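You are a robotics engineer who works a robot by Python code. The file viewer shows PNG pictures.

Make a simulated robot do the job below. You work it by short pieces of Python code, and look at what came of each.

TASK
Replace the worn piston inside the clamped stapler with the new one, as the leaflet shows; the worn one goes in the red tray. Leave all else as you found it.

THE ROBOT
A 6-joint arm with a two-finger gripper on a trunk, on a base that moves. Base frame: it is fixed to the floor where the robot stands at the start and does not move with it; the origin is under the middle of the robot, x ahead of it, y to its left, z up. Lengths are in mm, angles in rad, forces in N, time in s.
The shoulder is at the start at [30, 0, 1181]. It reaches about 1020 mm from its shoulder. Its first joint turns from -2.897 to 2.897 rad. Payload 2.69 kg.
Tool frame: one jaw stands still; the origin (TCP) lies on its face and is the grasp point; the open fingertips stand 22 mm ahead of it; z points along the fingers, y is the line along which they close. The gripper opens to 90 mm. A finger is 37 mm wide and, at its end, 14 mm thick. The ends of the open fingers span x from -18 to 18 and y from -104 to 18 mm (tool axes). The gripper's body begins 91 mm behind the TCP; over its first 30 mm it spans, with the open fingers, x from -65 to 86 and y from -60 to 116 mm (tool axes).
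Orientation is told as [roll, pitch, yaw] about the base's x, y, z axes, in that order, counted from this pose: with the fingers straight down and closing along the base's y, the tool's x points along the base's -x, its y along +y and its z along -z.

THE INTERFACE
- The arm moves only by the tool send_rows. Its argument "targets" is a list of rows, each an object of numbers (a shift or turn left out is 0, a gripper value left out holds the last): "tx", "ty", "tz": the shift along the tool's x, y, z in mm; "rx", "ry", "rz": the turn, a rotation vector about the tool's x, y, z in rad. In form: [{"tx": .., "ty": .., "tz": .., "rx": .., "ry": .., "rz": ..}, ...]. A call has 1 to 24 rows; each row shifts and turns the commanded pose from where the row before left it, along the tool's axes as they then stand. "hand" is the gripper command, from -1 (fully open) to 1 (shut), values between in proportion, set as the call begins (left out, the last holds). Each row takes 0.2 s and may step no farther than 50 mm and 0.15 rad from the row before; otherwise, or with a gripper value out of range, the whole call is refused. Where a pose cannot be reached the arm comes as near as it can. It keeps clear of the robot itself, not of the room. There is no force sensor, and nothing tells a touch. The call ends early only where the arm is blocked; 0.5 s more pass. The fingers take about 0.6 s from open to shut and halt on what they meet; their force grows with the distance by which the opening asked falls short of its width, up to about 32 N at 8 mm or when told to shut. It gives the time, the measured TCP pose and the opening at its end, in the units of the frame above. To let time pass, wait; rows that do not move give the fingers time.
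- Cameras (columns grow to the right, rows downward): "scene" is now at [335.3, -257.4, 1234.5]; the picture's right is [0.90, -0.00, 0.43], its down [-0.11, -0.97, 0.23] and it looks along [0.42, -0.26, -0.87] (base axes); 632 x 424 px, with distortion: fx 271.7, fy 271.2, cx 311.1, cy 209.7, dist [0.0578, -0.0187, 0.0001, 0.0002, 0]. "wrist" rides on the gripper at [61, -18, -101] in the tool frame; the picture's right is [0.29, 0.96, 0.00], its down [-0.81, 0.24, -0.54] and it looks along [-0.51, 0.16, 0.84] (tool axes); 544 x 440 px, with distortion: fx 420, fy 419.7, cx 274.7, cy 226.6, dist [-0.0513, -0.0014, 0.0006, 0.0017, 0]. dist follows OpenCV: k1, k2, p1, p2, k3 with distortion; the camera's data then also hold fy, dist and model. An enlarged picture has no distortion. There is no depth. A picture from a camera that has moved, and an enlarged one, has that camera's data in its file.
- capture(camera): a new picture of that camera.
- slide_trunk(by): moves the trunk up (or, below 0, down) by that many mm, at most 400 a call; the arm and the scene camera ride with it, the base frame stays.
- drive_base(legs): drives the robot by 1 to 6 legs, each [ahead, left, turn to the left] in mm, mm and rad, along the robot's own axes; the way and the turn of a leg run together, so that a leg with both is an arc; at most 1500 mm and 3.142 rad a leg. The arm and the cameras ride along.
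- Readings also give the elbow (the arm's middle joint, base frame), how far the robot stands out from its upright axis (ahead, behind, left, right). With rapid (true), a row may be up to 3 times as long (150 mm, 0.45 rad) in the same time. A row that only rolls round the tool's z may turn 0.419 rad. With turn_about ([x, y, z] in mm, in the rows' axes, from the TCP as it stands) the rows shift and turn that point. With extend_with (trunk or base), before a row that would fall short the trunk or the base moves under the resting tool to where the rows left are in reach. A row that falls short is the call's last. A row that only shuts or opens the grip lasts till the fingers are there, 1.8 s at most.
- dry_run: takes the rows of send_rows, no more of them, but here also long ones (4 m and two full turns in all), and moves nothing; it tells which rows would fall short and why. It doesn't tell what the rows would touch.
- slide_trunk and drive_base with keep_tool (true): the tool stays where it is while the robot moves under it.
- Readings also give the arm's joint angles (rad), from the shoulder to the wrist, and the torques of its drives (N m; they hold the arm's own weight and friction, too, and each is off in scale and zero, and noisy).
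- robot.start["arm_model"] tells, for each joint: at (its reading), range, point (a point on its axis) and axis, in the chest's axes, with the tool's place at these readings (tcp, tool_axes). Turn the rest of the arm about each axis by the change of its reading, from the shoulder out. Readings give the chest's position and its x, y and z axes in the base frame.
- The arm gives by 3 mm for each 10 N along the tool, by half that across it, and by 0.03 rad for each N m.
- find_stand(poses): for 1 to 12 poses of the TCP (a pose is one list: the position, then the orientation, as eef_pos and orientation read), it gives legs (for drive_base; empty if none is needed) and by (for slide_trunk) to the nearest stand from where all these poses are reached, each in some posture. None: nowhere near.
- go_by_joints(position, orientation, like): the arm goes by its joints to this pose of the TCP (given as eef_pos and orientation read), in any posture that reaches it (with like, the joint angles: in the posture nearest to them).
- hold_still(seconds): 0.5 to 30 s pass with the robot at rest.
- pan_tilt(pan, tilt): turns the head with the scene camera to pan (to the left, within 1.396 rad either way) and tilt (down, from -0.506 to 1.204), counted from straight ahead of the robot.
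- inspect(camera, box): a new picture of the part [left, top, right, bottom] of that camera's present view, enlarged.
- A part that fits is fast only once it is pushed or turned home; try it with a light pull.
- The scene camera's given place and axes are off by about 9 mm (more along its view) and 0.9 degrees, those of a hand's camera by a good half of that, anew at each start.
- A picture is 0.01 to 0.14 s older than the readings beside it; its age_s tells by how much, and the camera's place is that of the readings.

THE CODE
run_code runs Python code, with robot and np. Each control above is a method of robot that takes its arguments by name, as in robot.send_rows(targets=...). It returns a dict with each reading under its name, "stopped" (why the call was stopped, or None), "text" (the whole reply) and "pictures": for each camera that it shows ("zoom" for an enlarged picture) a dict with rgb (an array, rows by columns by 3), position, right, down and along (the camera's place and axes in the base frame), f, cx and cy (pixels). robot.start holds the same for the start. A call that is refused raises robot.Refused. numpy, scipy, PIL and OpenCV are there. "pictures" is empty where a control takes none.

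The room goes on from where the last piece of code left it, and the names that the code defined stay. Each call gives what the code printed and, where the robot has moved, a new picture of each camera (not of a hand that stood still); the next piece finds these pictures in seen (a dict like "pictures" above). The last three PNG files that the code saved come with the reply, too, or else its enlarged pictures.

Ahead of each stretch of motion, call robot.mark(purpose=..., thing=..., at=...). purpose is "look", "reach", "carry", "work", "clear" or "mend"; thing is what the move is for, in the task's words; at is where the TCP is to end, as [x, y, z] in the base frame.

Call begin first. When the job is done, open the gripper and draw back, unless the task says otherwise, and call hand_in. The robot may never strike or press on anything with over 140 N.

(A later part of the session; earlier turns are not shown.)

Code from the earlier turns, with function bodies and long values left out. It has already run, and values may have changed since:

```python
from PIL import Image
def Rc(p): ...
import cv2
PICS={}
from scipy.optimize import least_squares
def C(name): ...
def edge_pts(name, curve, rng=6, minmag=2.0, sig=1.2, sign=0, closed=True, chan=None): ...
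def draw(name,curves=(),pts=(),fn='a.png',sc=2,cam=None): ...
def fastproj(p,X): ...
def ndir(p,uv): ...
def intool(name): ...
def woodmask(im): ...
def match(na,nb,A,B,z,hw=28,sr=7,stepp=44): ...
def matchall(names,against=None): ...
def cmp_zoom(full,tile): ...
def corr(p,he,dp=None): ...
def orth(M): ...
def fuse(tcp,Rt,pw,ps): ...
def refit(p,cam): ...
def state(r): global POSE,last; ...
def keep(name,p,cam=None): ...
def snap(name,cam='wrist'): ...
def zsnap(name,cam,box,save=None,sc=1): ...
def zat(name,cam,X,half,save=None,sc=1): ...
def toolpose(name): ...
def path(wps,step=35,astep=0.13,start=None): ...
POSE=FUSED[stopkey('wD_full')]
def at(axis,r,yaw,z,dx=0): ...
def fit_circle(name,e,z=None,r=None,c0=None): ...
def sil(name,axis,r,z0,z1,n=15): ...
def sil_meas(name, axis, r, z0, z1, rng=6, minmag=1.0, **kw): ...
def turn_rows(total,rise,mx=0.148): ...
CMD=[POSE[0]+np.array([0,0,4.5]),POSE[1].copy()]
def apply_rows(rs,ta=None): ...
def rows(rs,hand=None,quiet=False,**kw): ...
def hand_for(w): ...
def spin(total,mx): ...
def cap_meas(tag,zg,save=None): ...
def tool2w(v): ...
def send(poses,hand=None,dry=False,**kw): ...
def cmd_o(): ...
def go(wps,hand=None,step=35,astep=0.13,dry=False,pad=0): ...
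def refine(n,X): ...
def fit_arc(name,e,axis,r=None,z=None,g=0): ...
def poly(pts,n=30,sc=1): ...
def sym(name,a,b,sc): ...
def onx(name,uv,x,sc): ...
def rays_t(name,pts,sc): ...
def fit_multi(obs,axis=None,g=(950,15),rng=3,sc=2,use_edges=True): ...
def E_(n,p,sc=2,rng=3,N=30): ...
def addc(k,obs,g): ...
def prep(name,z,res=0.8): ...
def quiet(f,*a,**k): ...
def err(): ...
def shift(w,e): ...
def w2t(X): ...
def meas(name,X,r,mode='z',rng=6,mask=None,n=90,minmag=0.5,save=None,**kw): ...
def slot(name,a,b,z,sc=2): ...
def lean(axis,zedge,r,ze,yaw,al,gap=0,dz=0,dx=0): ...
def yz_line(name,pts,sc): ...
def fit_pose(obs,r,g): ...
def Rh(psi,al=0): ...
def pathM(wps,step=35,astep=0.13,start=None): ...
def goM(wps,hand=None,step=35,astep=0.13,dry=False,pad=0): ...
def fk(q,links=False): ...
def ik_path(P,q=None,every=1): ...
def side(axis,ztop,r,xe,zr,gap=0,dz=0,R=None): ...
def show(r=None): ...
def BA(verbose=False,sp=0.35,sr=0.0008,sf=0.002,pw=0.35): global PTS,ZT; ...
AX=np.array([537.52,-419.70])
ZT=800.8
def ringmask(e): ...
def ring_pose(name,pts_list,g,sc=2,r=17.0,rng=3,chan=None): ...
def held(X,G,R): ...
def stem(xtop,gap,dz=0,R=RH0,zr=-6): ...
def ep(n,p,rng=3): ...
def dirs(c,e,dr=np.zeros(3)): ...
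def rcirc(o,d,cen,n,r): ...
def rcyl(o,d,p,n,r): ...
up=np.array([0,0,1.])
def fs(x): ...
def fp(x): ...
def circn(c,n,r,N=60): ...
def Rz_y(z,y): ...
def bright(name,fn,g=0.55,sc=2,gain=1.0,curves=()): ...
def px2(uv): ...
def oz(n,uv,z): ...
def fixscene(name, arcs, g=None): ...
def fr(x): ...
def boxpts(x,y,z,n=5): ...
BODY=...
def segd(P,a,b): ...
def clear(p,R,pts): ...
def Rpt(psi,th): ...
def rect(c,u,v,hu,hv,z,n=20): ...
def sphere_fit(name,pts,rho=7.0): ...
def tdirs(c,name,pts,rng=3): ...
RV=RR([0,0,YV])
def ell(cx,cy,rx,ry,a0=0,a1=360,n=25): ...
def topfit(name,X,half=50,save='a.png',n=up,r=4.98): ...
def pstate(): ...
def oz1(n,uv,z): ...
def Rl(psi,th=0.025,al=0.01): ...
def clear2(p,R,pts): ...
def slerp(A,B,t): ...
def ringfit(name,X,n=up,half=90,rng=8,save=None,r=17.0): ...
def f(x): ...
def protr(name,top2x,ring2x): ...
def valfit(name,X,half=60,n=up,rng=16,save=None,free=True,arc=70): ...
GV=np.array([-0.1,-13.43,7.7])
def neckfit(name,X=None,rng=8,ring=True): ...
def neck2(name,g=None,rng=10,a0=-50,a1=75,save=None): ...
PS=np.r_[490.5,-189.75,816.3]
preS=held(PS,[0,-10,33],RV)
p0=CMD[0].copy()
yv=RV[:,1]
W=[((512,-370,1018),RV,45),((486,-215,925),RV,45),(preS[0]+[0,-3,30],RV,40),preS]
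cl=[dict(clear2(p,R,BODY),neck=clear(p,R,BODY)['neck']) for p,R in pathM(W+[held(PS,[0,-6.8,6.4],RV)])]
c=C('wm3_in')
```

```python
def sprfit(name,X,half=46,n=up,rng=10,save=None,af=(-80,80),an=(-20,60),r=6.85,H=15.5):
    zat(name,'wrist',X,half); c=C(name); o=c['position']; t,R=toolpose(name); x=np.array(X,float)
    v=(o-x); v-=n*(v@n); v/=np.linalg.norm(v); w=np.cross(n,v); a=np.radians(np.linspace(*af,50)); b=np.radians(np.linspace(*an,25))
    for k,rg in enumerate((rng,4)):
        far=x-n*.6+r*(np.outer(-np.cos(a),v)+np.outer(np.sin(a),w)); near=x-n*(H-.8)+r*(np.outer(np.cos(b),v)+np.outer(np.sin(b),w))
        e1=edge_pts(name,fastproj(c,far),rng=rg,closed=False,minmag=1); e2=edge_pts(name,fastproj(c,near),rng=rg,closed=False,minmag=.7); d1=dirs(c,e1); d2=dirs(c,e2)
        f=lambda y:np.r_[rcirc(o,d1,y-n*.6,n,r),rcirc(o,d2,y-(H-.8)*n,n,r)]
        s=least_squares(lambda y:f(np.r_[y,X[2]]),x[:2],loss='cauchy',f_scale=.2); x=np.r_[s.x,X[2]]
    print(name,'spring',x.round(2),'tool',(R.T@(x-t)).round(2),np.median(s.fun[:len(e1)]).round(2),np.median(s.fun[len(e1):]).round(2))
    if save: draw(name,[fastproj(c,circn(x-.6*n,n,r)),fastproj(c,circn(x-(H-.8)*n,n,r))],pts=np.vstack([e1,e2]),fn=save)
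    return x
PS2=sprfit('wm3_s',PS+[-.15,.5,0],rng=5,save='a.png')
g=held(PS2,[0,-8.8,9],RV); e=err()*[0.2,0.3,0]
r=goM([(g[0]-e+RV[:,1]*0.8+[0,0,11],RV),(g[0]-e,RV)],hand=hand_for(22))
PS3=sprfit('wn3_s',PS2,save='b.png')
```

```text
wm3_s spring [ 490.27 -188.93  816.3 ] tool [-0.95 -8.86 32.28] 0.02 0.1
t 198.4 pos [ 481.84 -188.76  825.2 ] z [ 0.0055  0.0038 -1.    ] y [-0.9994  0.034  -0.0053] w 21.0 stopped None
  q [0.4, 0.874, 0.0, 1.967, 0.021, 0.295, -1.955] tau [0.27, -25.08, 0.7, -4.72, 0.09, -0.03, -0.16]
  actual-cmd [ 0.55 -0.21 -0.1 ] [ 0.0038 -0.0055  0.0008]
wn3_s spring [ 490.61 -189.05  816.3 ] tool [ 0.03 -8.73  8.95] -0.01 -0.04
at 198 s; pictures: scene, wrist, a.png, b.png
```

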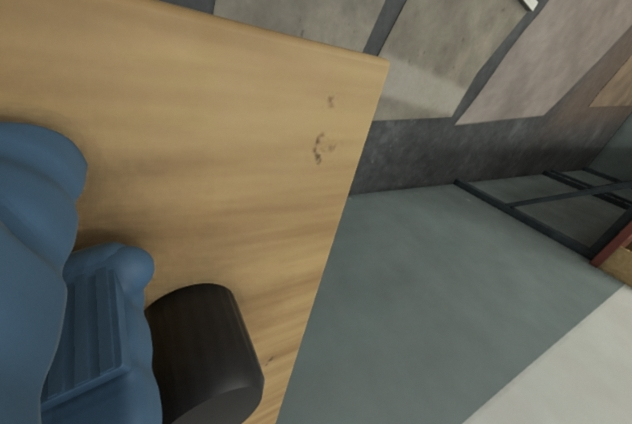

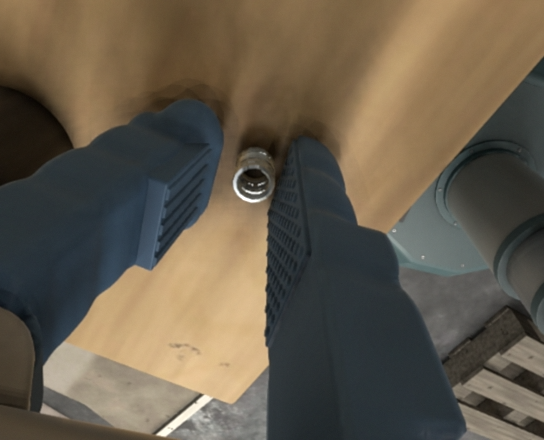

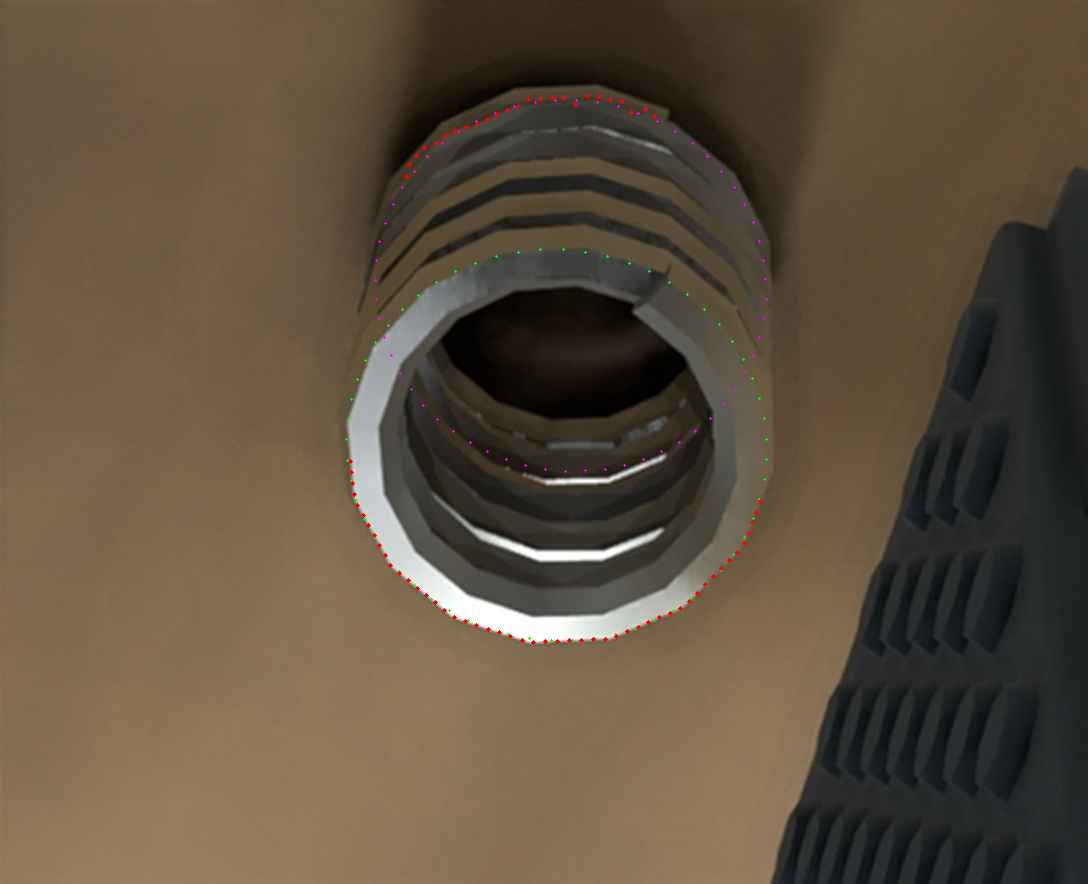

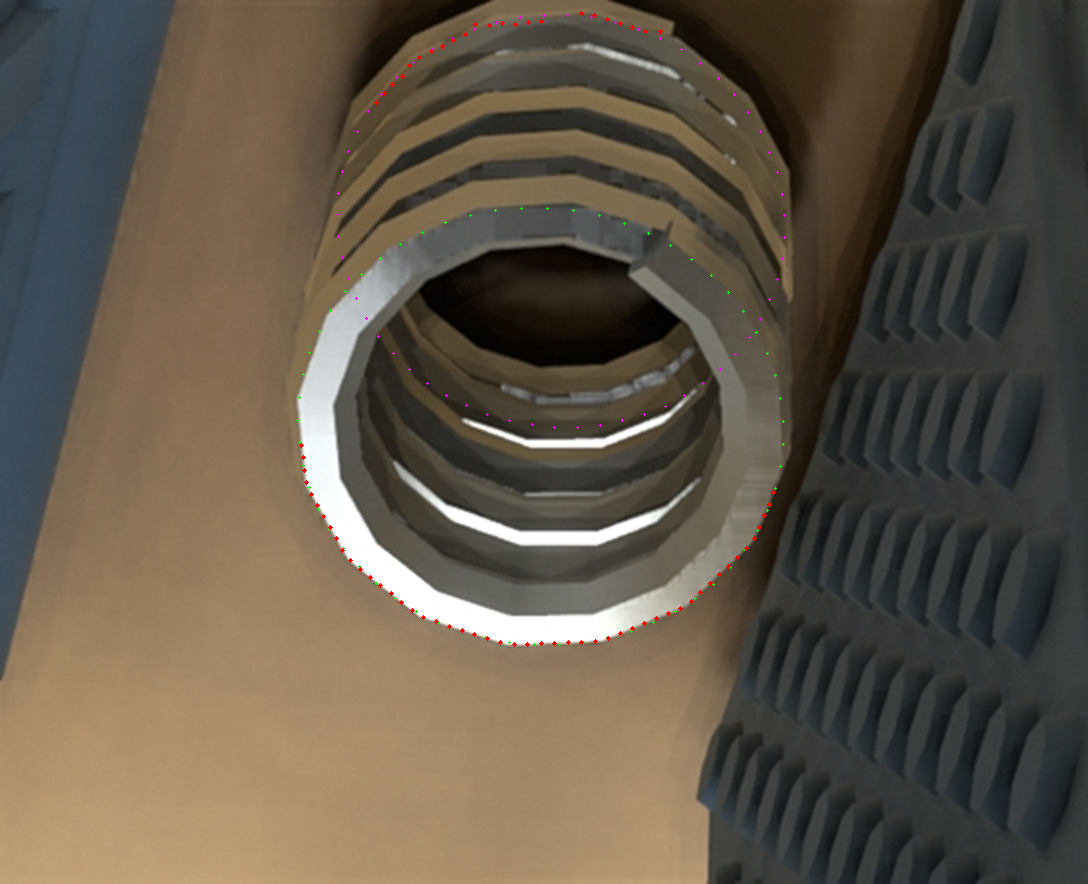

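```python
r=rows([dict(tx=0.2,ty=-1.1,tz=2.7)])
PS4=sprfit('wo3_s',PS3+[0,-.3,0],r=7.05,an=(-15,60),rng=6,half=50)
r=rows([{}],hand=hand_for(8))
GSp=np.array([0.1,-6.8,6.3])
PS5=sprfit('wp3_s',POSE[0]+POSE[1]@GSp,r=7.05,an=(-15,50),af=(-60,60),rng=6,half=55,save='a.png')
```

```text
t 199.0 pos [ 482.94 -189.29  822.21] z [ 0.006   0.0033 -1.    ] y [-0.9994  0.0341 -0.0059] w 21.8 stopped None
  q [0.4, 0.881, 0.0, 1.96, 0.021, 0.291, -1.955] tau [-0.14, -24.86, 0.81, -4.95, 0.04, -0.08, -0.11]
  actual-cmd [ 0.56 -0.5  -0.39] [ 0.0033 -0.006   0.0007]
wo3_s spring [ 490.67 -189.47  816.3 ] tool [-0.06 -7.7   5.95] 0.01 0.04
t 200.0 pos [ 482.36 -188.89  822.83] z [ 0.0046  0.005  -1.    ] y [-0.9994  0.034  -0.0044] w 12.4 stopped None
  q [0.398, 0.881, 0.0, 1.96, 0.023, 0.295, -1.957] tau [-0.59, -24.08, 0.8, -5.04, 0.06, 0.16, -0.13]
  actual-cmd [-0.03 -0.11  0.23] [ 0.005  -0.0046  0.0008]
wp3_s spring [ 489.15 -189.7   816.56] tool [ 0.61 -6.79  6.3 ] -0.03 -0.09
at 200 s; pictures: scene, wrist, a.png
```

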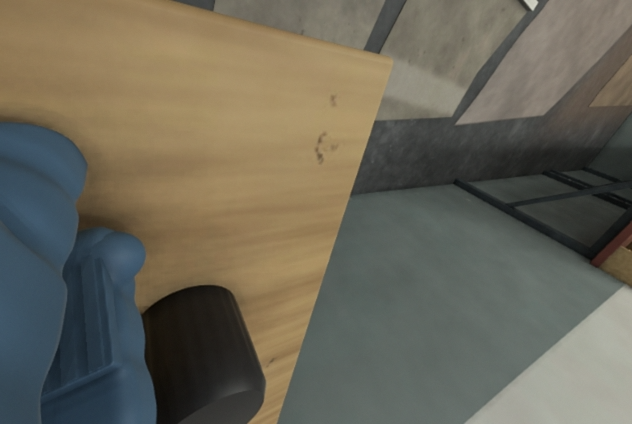

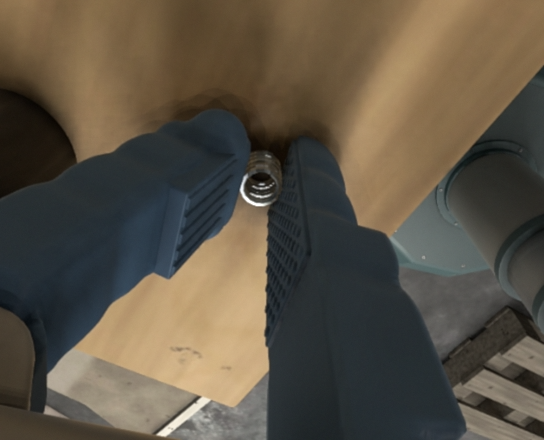

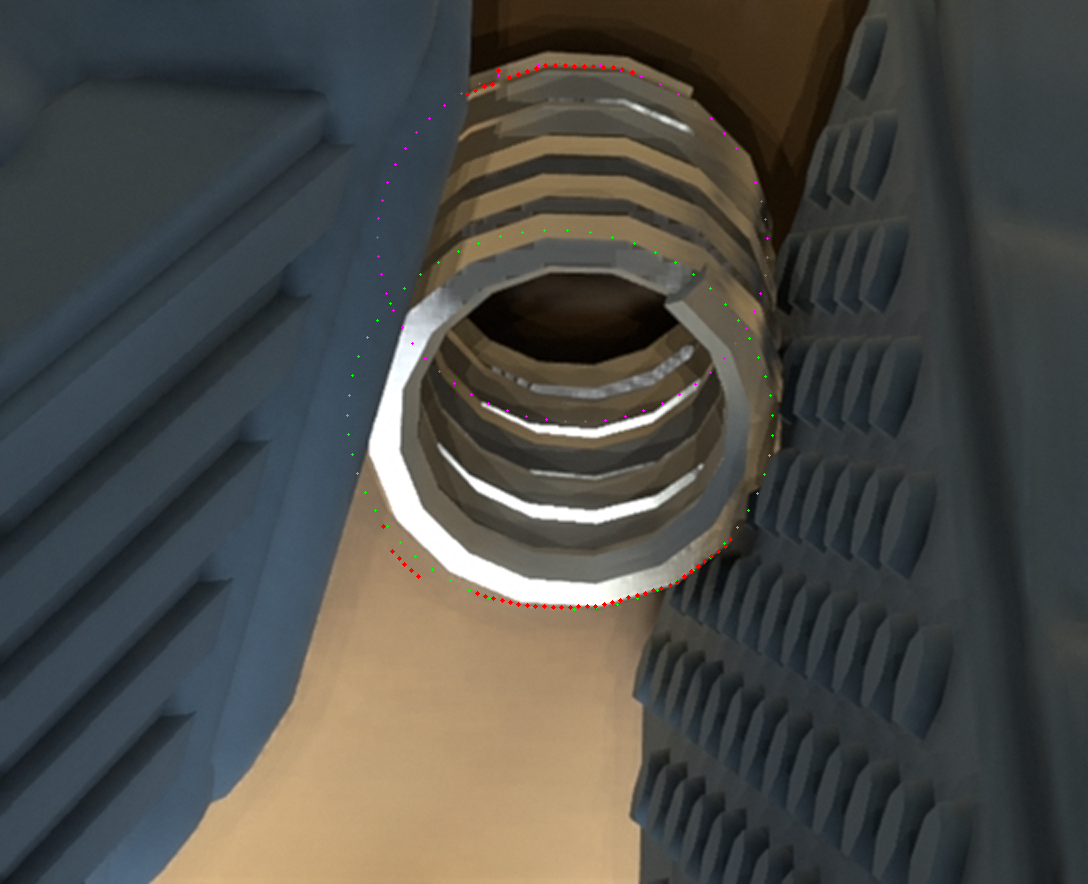

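```python
GSp=np.array([0.6,-6.3,6.3])
robot.mark(purpose='carry',thing='spring',at=list(map(float,held(np.r_[AX,992.6],GSp,RV)[0])))
r=rows([dict(tz=-5),dict(tz=-13)])
PS6=sprfit('wq3_s',POSE[0]+POSE[1]@GSp,r=7.05,an=(-15,30),af=(-60,60),rng=4,half=55,save='a.png',n=-POSE[1][:,2])
```

```text
t 201.0 pos [ 481.81 -189.59  840.7 ] z [ 0.0037  0.0057 -1.    ] y [-0.9994  0.0352 -0.0035] w 12.4 stopped None
  q [0.4, 0.841, 0.0, 1.974, 0.021, 0.323, -1.958] tau [-0.78, -24.25, 0.6, -5.47, 0.03, 0.12, -0.1]
  actual-cmd [-0.57 -0.8   0.1 ] [ 0.0057 -0.0037 -0.0004]
wq3_s spring [ 487.88 -190.54  834.41] tool [ 0.77 -6.08  6.3 ] -0.08 -0.19
at 201 s; pictures: scene, wrist, a.png
```

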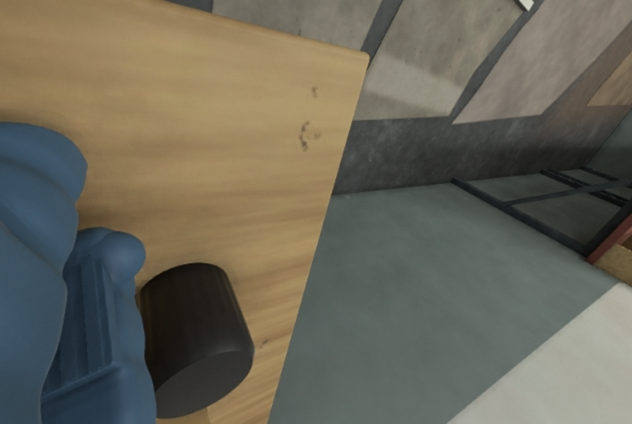

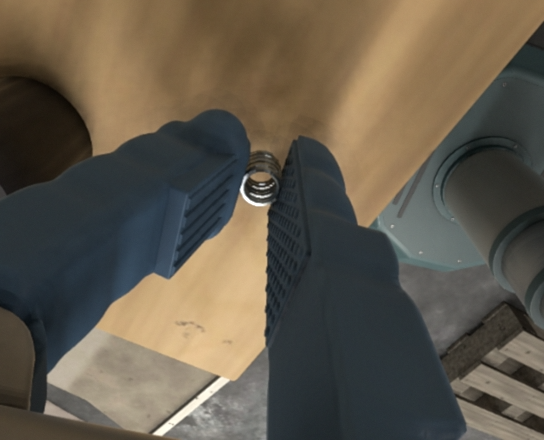

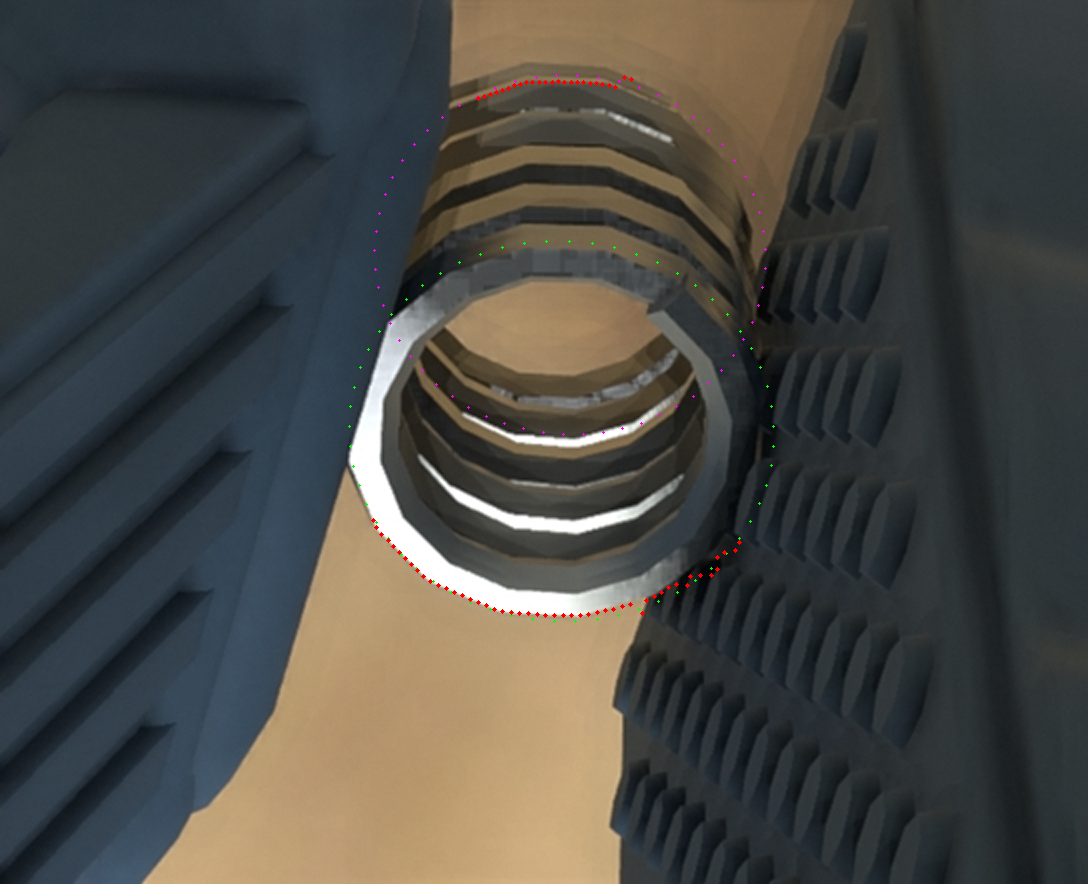

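```python
def tpt(name,uv,z):
    c=intool(name); d=ndir(c,px2([uv]))@Rc(c).T; d=d[0]; return (c['position']+d*(z-c['position'][2])/d[2]).round(2)
print(tpt('wp3_s',(668,299),6.3),tpt('wq3_s',(648,311),6.3))
print(tpt('wp3_s',(580,607),6.9),tpt('wq3_s',(560,616),6.9))
print(tpt('wp3_s',(575,52),21),tpt('wq3_s',(560,63),21))
def warp_to(a,b):
    ca,cb=intool(a),intool(b); K=lambda c:np.array([[c['f'],0,c['cx']],[0,c.get('fy',c['f']),c['cy']],[0,0,1]])
    H=K(cb)@Rc(cb).T@Rc(ca)@np.linalg.inv(K(ca)); h,w=PICS[b]['rgb'].shape[:2]; return cv2.warpPerspective(PICS[a]['rgb'],H,(w,h))
A=warp_to('wp3_s','wq3_s'); B=PICS['wq3_s']['rgb']
Image.fromarray(cv2.resize(np.dstack([A.mean(2),B.mean(2),B.mean(2)]).astype(np.uint8),None,fx=2,fy=2)).save('a.png')
for n in ['wZ_in','wa_in','wb_in','wd_in']:
    t,R=toolpose(n); print(n,t.round(1))
bright('wb_in','b.png',g=1)
```

```text
[ 6.32 -4.74  6.3 ] [ 6.24 -4.72  6.3 ]
[-5.86 -4.22  6.9 ] [-5.82 -4.23  6.9 ]
[ 7.87 -8.69 21.  ] [ 7.87 -8.5  21.  ]
wZ_in [ 540.2 -412.2 1000.9]
wa_in [ 540.1 -412.7  999.2]
wb_in [ 540.8 -412.6 1027.8]
wd_in [ 493.2 -182.7  822.9]
at 201 s; pictures: a.png, b.png
```

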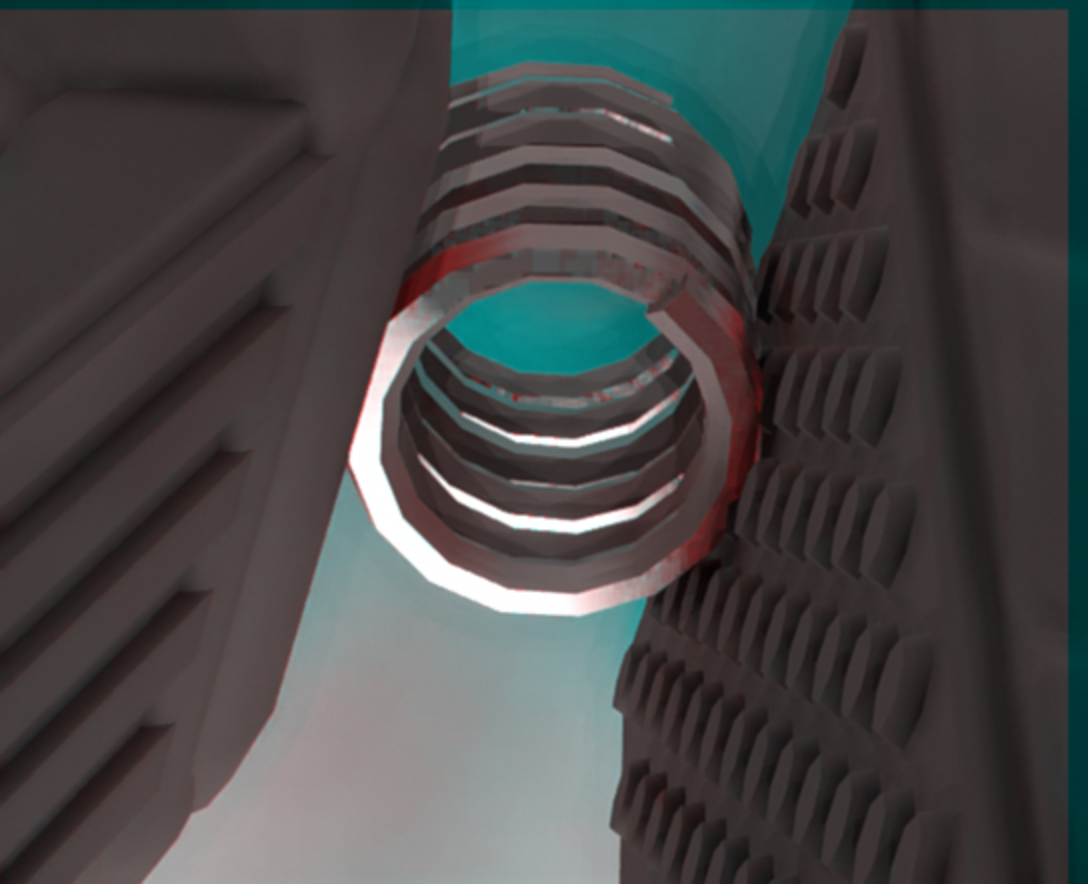

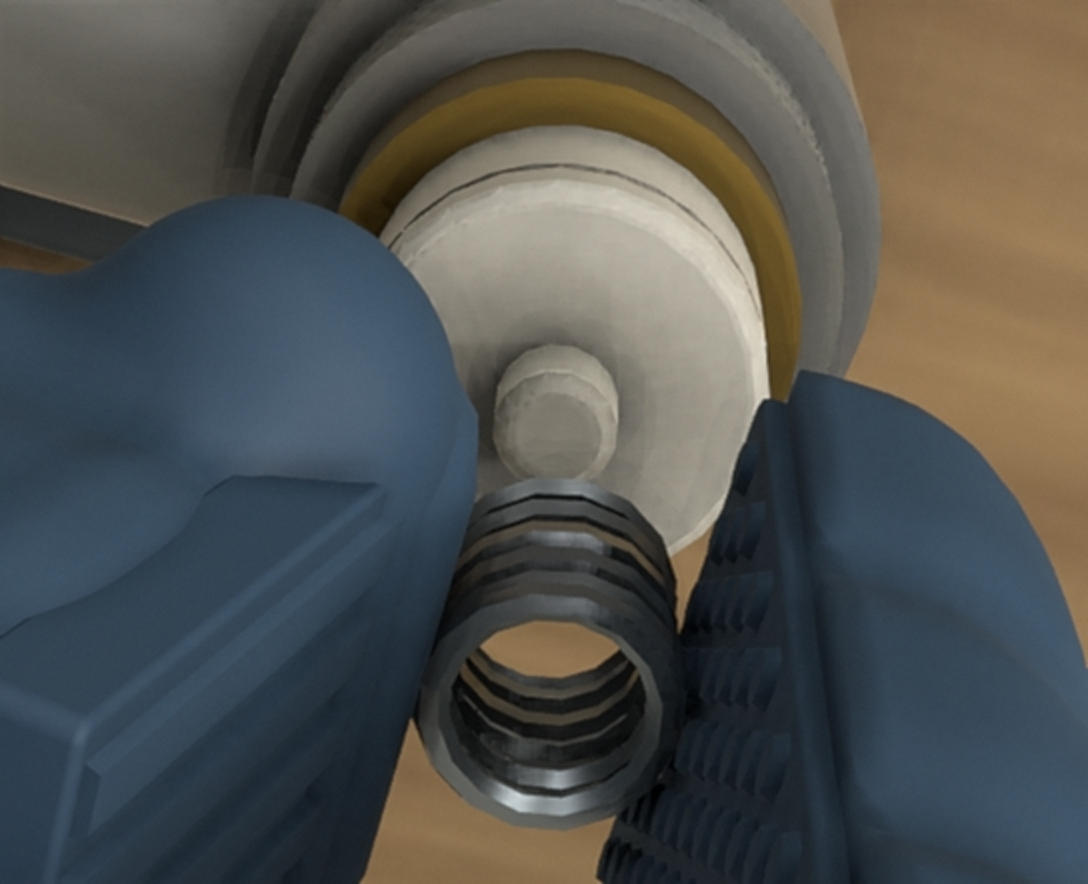

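```python
GB=np.array([0.7,-6.45,21.8]); PEG=np.array([537.85,-419.6]); tg=held(np.r_[PEG,984.1+11],GB,RV); p0=CMD[0].copy()
W=[(p0+[0,-5,70],RV,40),((505,-300,1010),RV,42),(tg[0]+[-4,35,16],RV,42),(tg[0]+[0,3,11],RV),tg]
cl=[dict(clear2(p,R,BODY),neck=clear(p,R,BODY)['neck']) for p,R in pathM(W)]; print({k:min(a[k] for a in cl) for k in cl[0]})
r=goM(W)
zat('wr3_in','wrist',np.r_[AX,986],60); c=C('wr3_in'); Bt=POSE[0]+POSE[1]@GB; print('spring bottom',Bt)
draw('wr3_in',[fastproj(c,circn(np.r_[PEG,977.1],up,12.98)),fastproj(c,circn(np.r_[PEG,978],up,4)),fastproj(c,circn(Bt+[0,0,.8],up,7.05))],fn='a.png')
```

```text
{'handle': 53, 'table': 52, 'cap': 31, 'spr': 36, 'stem': 22, 'block': 128, 'neck': 32}
t 203.6 pos [ 530.27 -420.39 1015.41] z [ 0.0004  0.001  -1.    ] y [-0.9994  0.0334 -0.0004] w 12.4 stopped None
  q [0.7, 0.798, 0.0, 1.375, 0.003, 0.967, -2.239] tau [-0.47, -28.91, 0.75, -10.09, -0.05, 0.0, -0.09]
  actual-cmd [-1.16 -1.71 -1.49] [ 0.001  -0.0004  0.0014]
spring bottom [ 536.7006 -421.2827  993.6108]
at 204 s; pictures: scene, wrist, a.png
```

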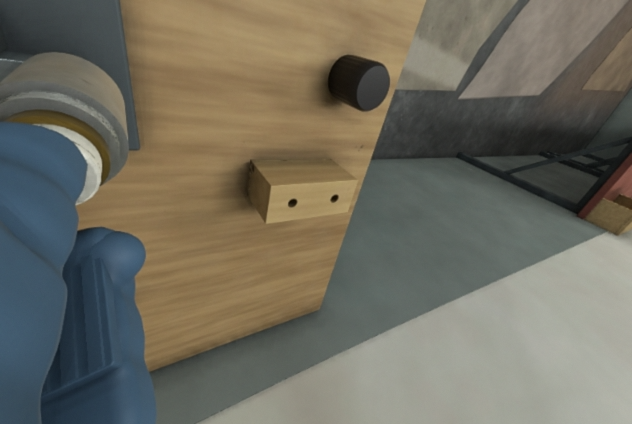

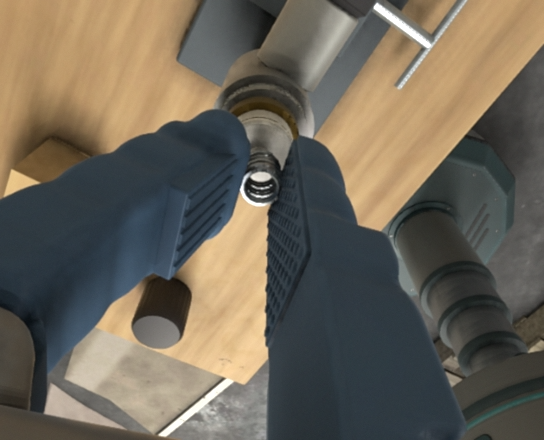

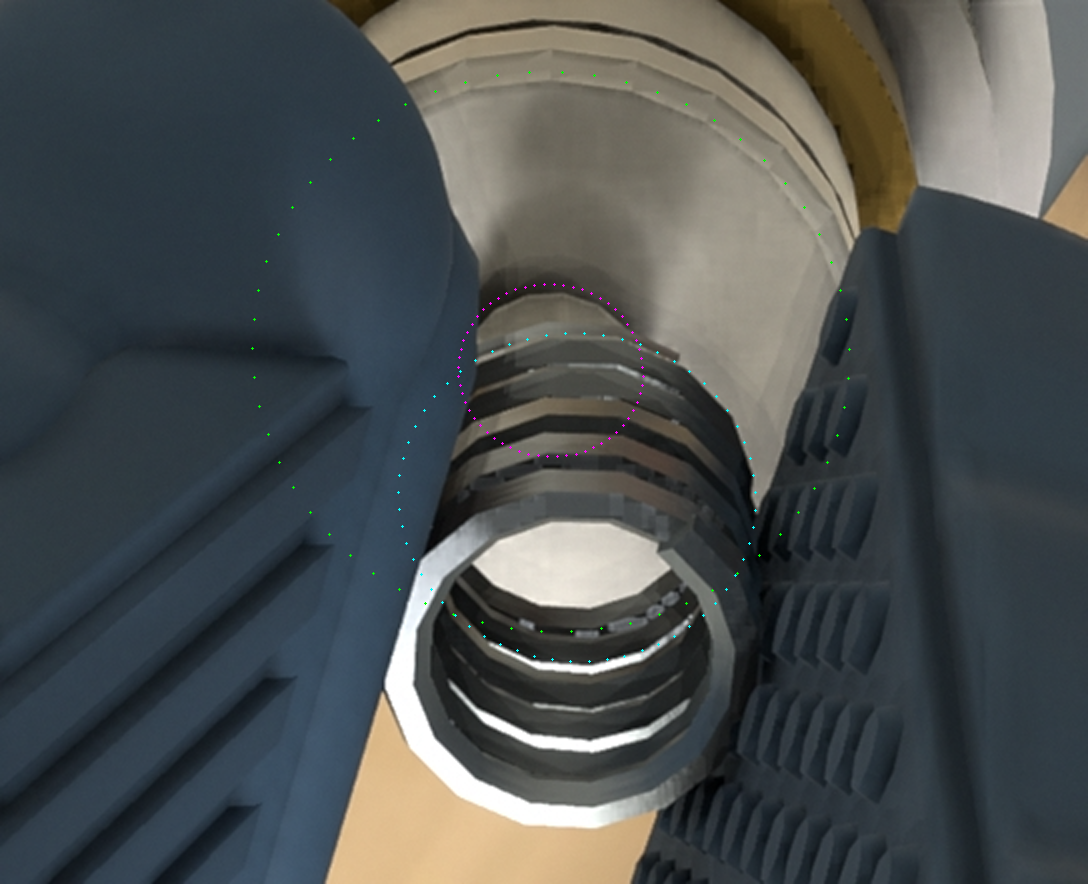

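```python
robot.mark(purpose='work',thing='spring',at=list(map(float,held(np.r_[PEG,977.1],GB,RV)[0])))
p0=CMD[0].copy()
r=goM([(p0+[0.9,1.0,-4],RV),(p0+[0.9,1.0,-8.3],RV)])
Bt=POSE[0]+POSE[1]@GB; print('spring bottom',Bt)
nk,rg=neck2('ws3_n',[537.6,-419.3],rng=5,a0=-35,a1=75,save='b.png')
zat('ws3_in','wrist',np.r_[AX,984],60); c=C('ws3_in'); PG=nk+[0.34,0.07]
draw('ws3_in',[fastproj(c,circn(np.r_[PG,977.1],up,12.98)),fastproj(c,circn(np.r_[PG,978],up,4)),fastproj(c,circn(Bt+[0,0,.8],up,7.05))],fn='a.png'); print('peg',PG)
```

```text
t 204.4 pos [ 530.63 -418.94 1008.58] z [ 0.0007  0.0009 -1.    ] y [-0.9994  0.0347 -0.0007] w 12.4 stopped None
  q [0.698, 0.806, 0.0, 1.382, 0.003, 0.951, -2.238] tau [0.06, -27.92, 0.64, -10.29, 0.07, -0.01, -0.18]
  actual-cmd [-1.7  -1.26 -0.02] [ 0.0009 -0.0007  0.    ]
spring bottom [ 537.0657 -419.844   986.7822]
ws3_n 20.5 [ 537.45 -419.32] 0.025 60
ws3_n 17 [ 538.12 -419.03] 0.08 60
peg [ 537.7935 -419.2452]
at 204 s; pictures: scene, wrist, b.png, a.png
```

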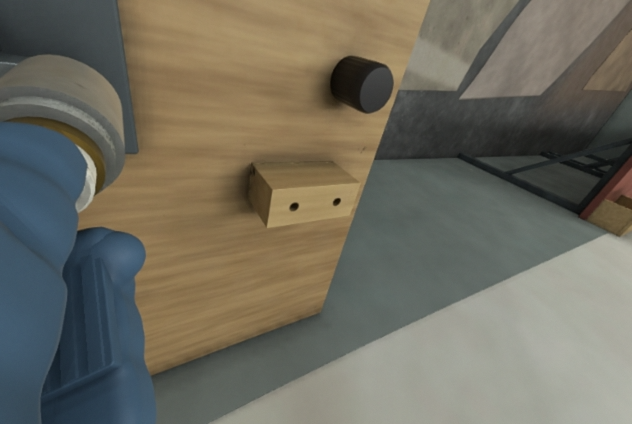

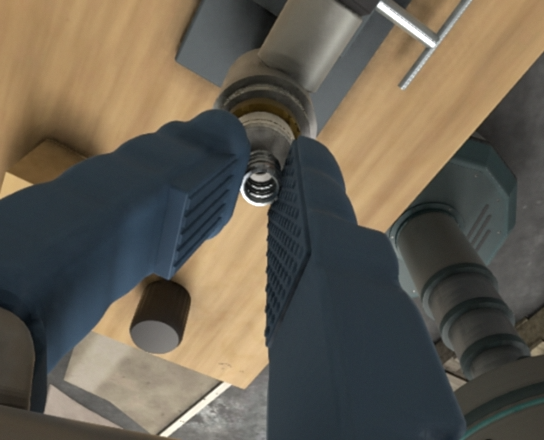

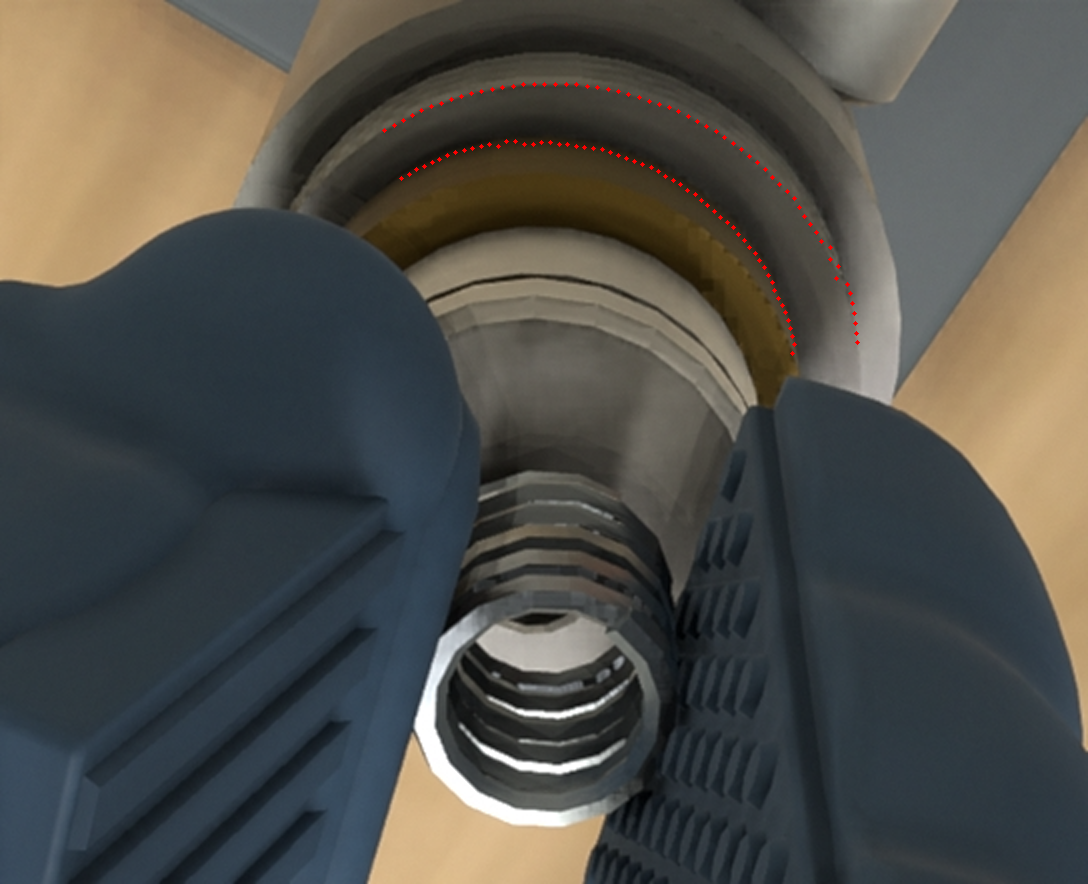

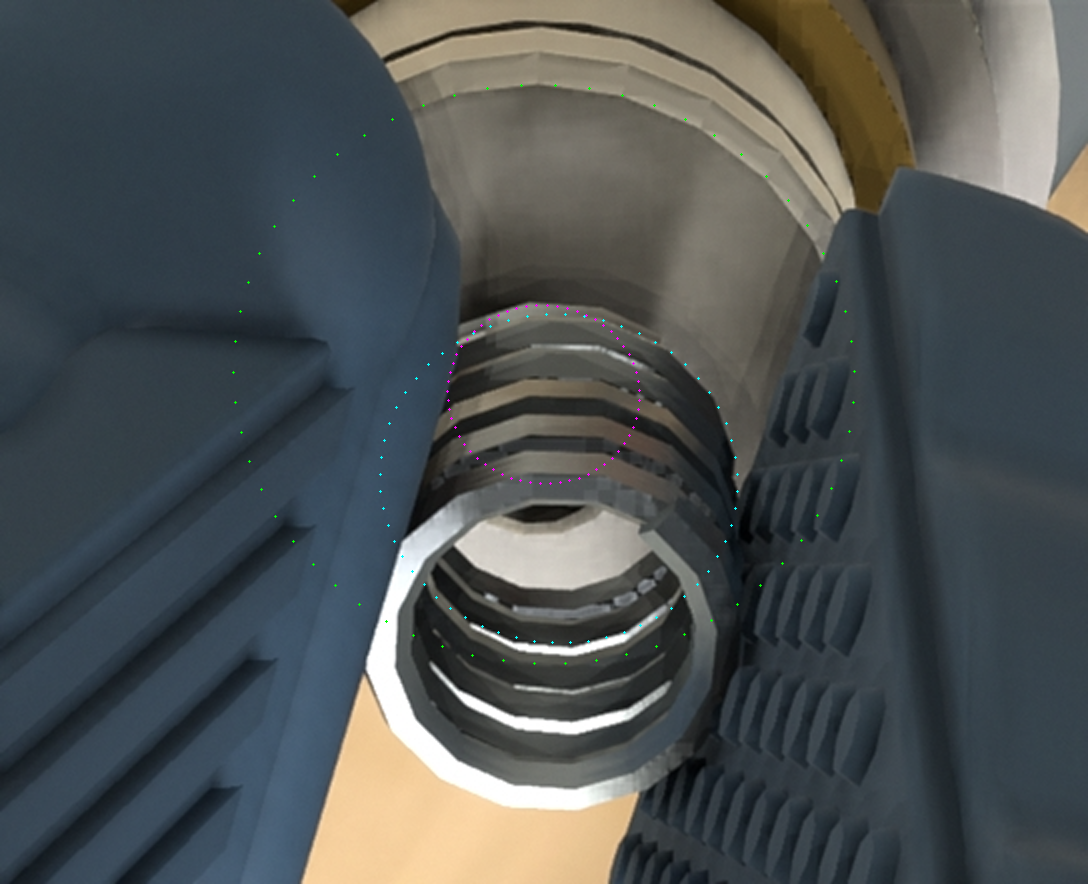

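```python
p0=CMD[0].copy()
r=goM([(p0+[0.5,0.4,-2],RV),(p0+[0.5,0.4,-5.5],RV),(p0+[0.5,0.4,-9.0],RV)])
Bt=POSE[0]+POSE[1]@GB; print('spring bottom',Bt)
zat('wt3_in','wrist',np.r_[AX,984],60); c=C('wt3_in')
draw('wt3_in',[fastproj(c,circn(np.r_[PG,977.1],up,12.98)),fastproj(c,circn(np.r_[PG,983.2],up,4)),fastproj(c,circn(Bt+[0,0,.8],up,7.05))],fn='a.png')
```

```text
t 205.3 pos [ 532.61 -417.87  999.75] z [ 0.001  0.002 -1.   ] y [-0.9994  0.0344 -0.0009] w 12.4 stopped None
  q [0.695, 0.819, 0.0, 1.382, 0.003, 0.937, -2.234] tau [-0.45, -27.01, 0.71, -9.48, 0.09, -0.11, -0.09]
  actual-cmd [-0.22 -0.6   0.15] [ 0.002  -0.001   0.0004]
spring bottom [ 539.0515 -418.7501  977.9569]
at 205 s; pictures: scene, wrist, a.png
```

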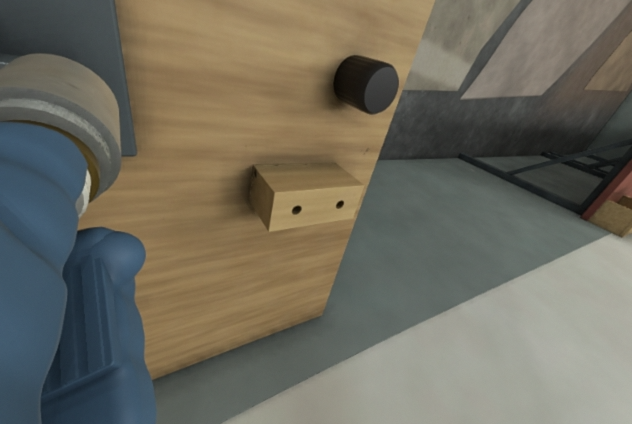

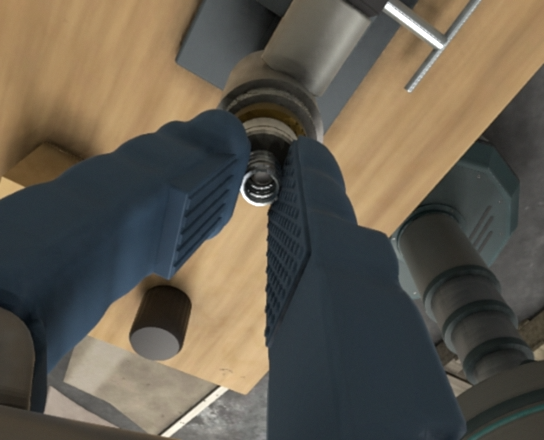

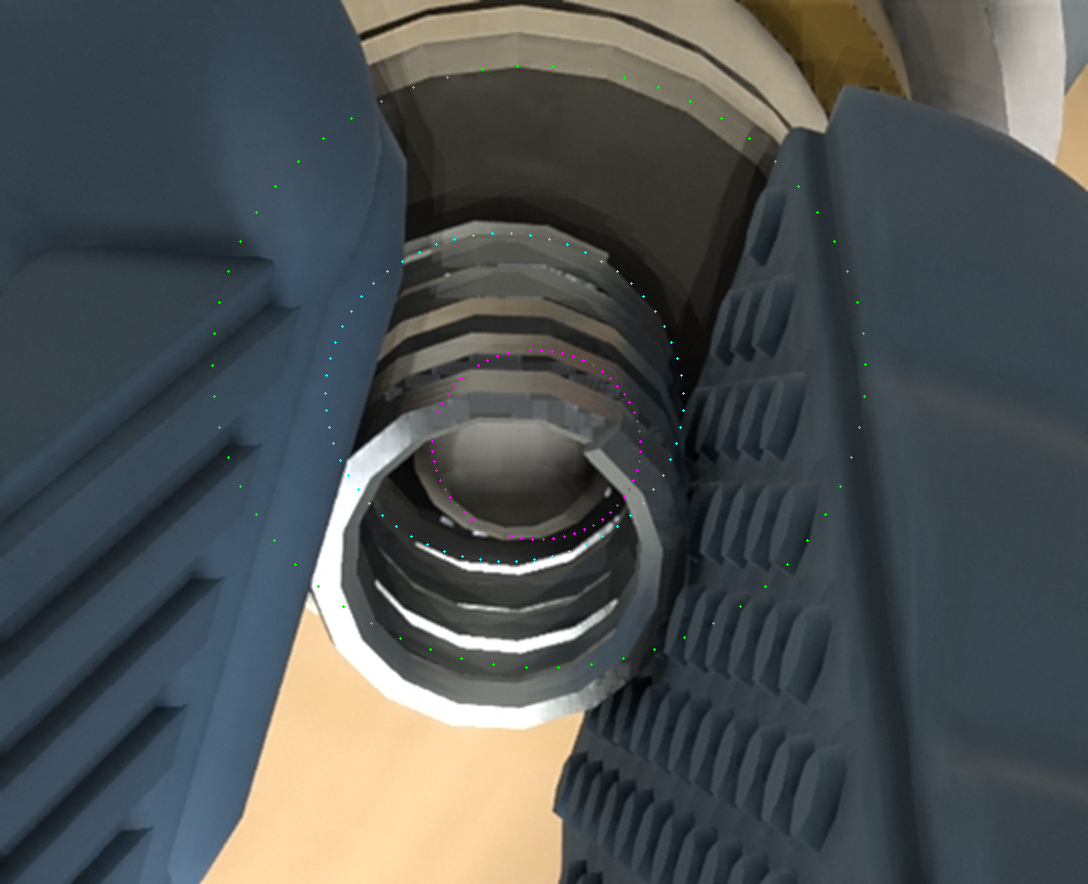

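```python
p0=CMD[0].copy()
r=goM([(p0+[-0.3,-0.1,-0.9],RV)])
robot.mark(purpose='clear',thing='spring',at=list(map(float,p0+[0,0,30])))
r=rows([{},dict(ty=1.2,tz=-1.0)],hand=hand_for(26))
r=rows([dict(ty=0.6,tz=-8),dict(ty=0.8,tz=-18)])
snap('wu3_full','wrist'); snap('su3_full','scene')
nk,rg=neck2('wu3_n',[537.6,-419.3],rng=5,a0=-45,a1=75)
XS=sprfit('wu3_s',np.r_[nk+[.4,.1],992.6],r=7.05,an=(-15,40),af=(-70,70),rng=8,half=62,save='a.png')
zat('su3_in','scene',np.r_[AX,978],70,'b.png',2)
```

```text
t 205.6 pos [ 532.48 -417.77  999.67] z [ 0.0028  0.0014 -1.    ] y [-0.9994  0.0342 -0.0027] w 12.4 stopped None
  q [0.695, 0.819, 0.0, 1.384, 0.003, 0.935, -2.234] tau [0.97, -26.2, 0.68, -7.97, -0.09, 0.24, -0.14]
  actual-cmd [-0.05 -0.4   0.97] [ 0.0014 -0.0028  0.0006]
t 206.6 pos [ 530.94 -418.42  999.87] z [ 0.0028  0.0021 -1.    ] y [-0.9994  0.0333 -0.0027] w 26.4 stopped None
  q [0.696, 0.817, 0.0, 1.389, 0.005, 0.932, -2.238] tau [0.6, -27.35, 0.58, -8.6, -0.15, 0.1, -0.15]
  actual-cmd [-0.38 -1.09  0.17] [ 0.0021 -0.0028  0.0015]
t 207.5 pos [ 528.36 -416.7  1026.2 ] z [ 0.0023  0.0019 -1.    ] y [-0.9994  0.0341 -0.0023] w 26.4 stopped None
  q [0.698, 0.777, 0.0, 1.388, 0.003, 0.974, -2.238] tau [-0.49, -27.95, 0.71, -10.59, 0.03, 0.14, -0.09]
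  actual-cmd [-1.57  0.58  0.5 ] [ 0.0019 -0.0023  0.0007]
wu3_n 20.5 [ 537.4  -419.52] 0.03 59
wu3_n 17 [ 538.12 -419.26] 0.058 60
wu3_s spring [ 537.94 -419.21  992.6 ] tool [ 2.25 -9.59 33.62] 0.05 0.06
at 207 s; pictures: scene, wrist, a.png, b.png
```

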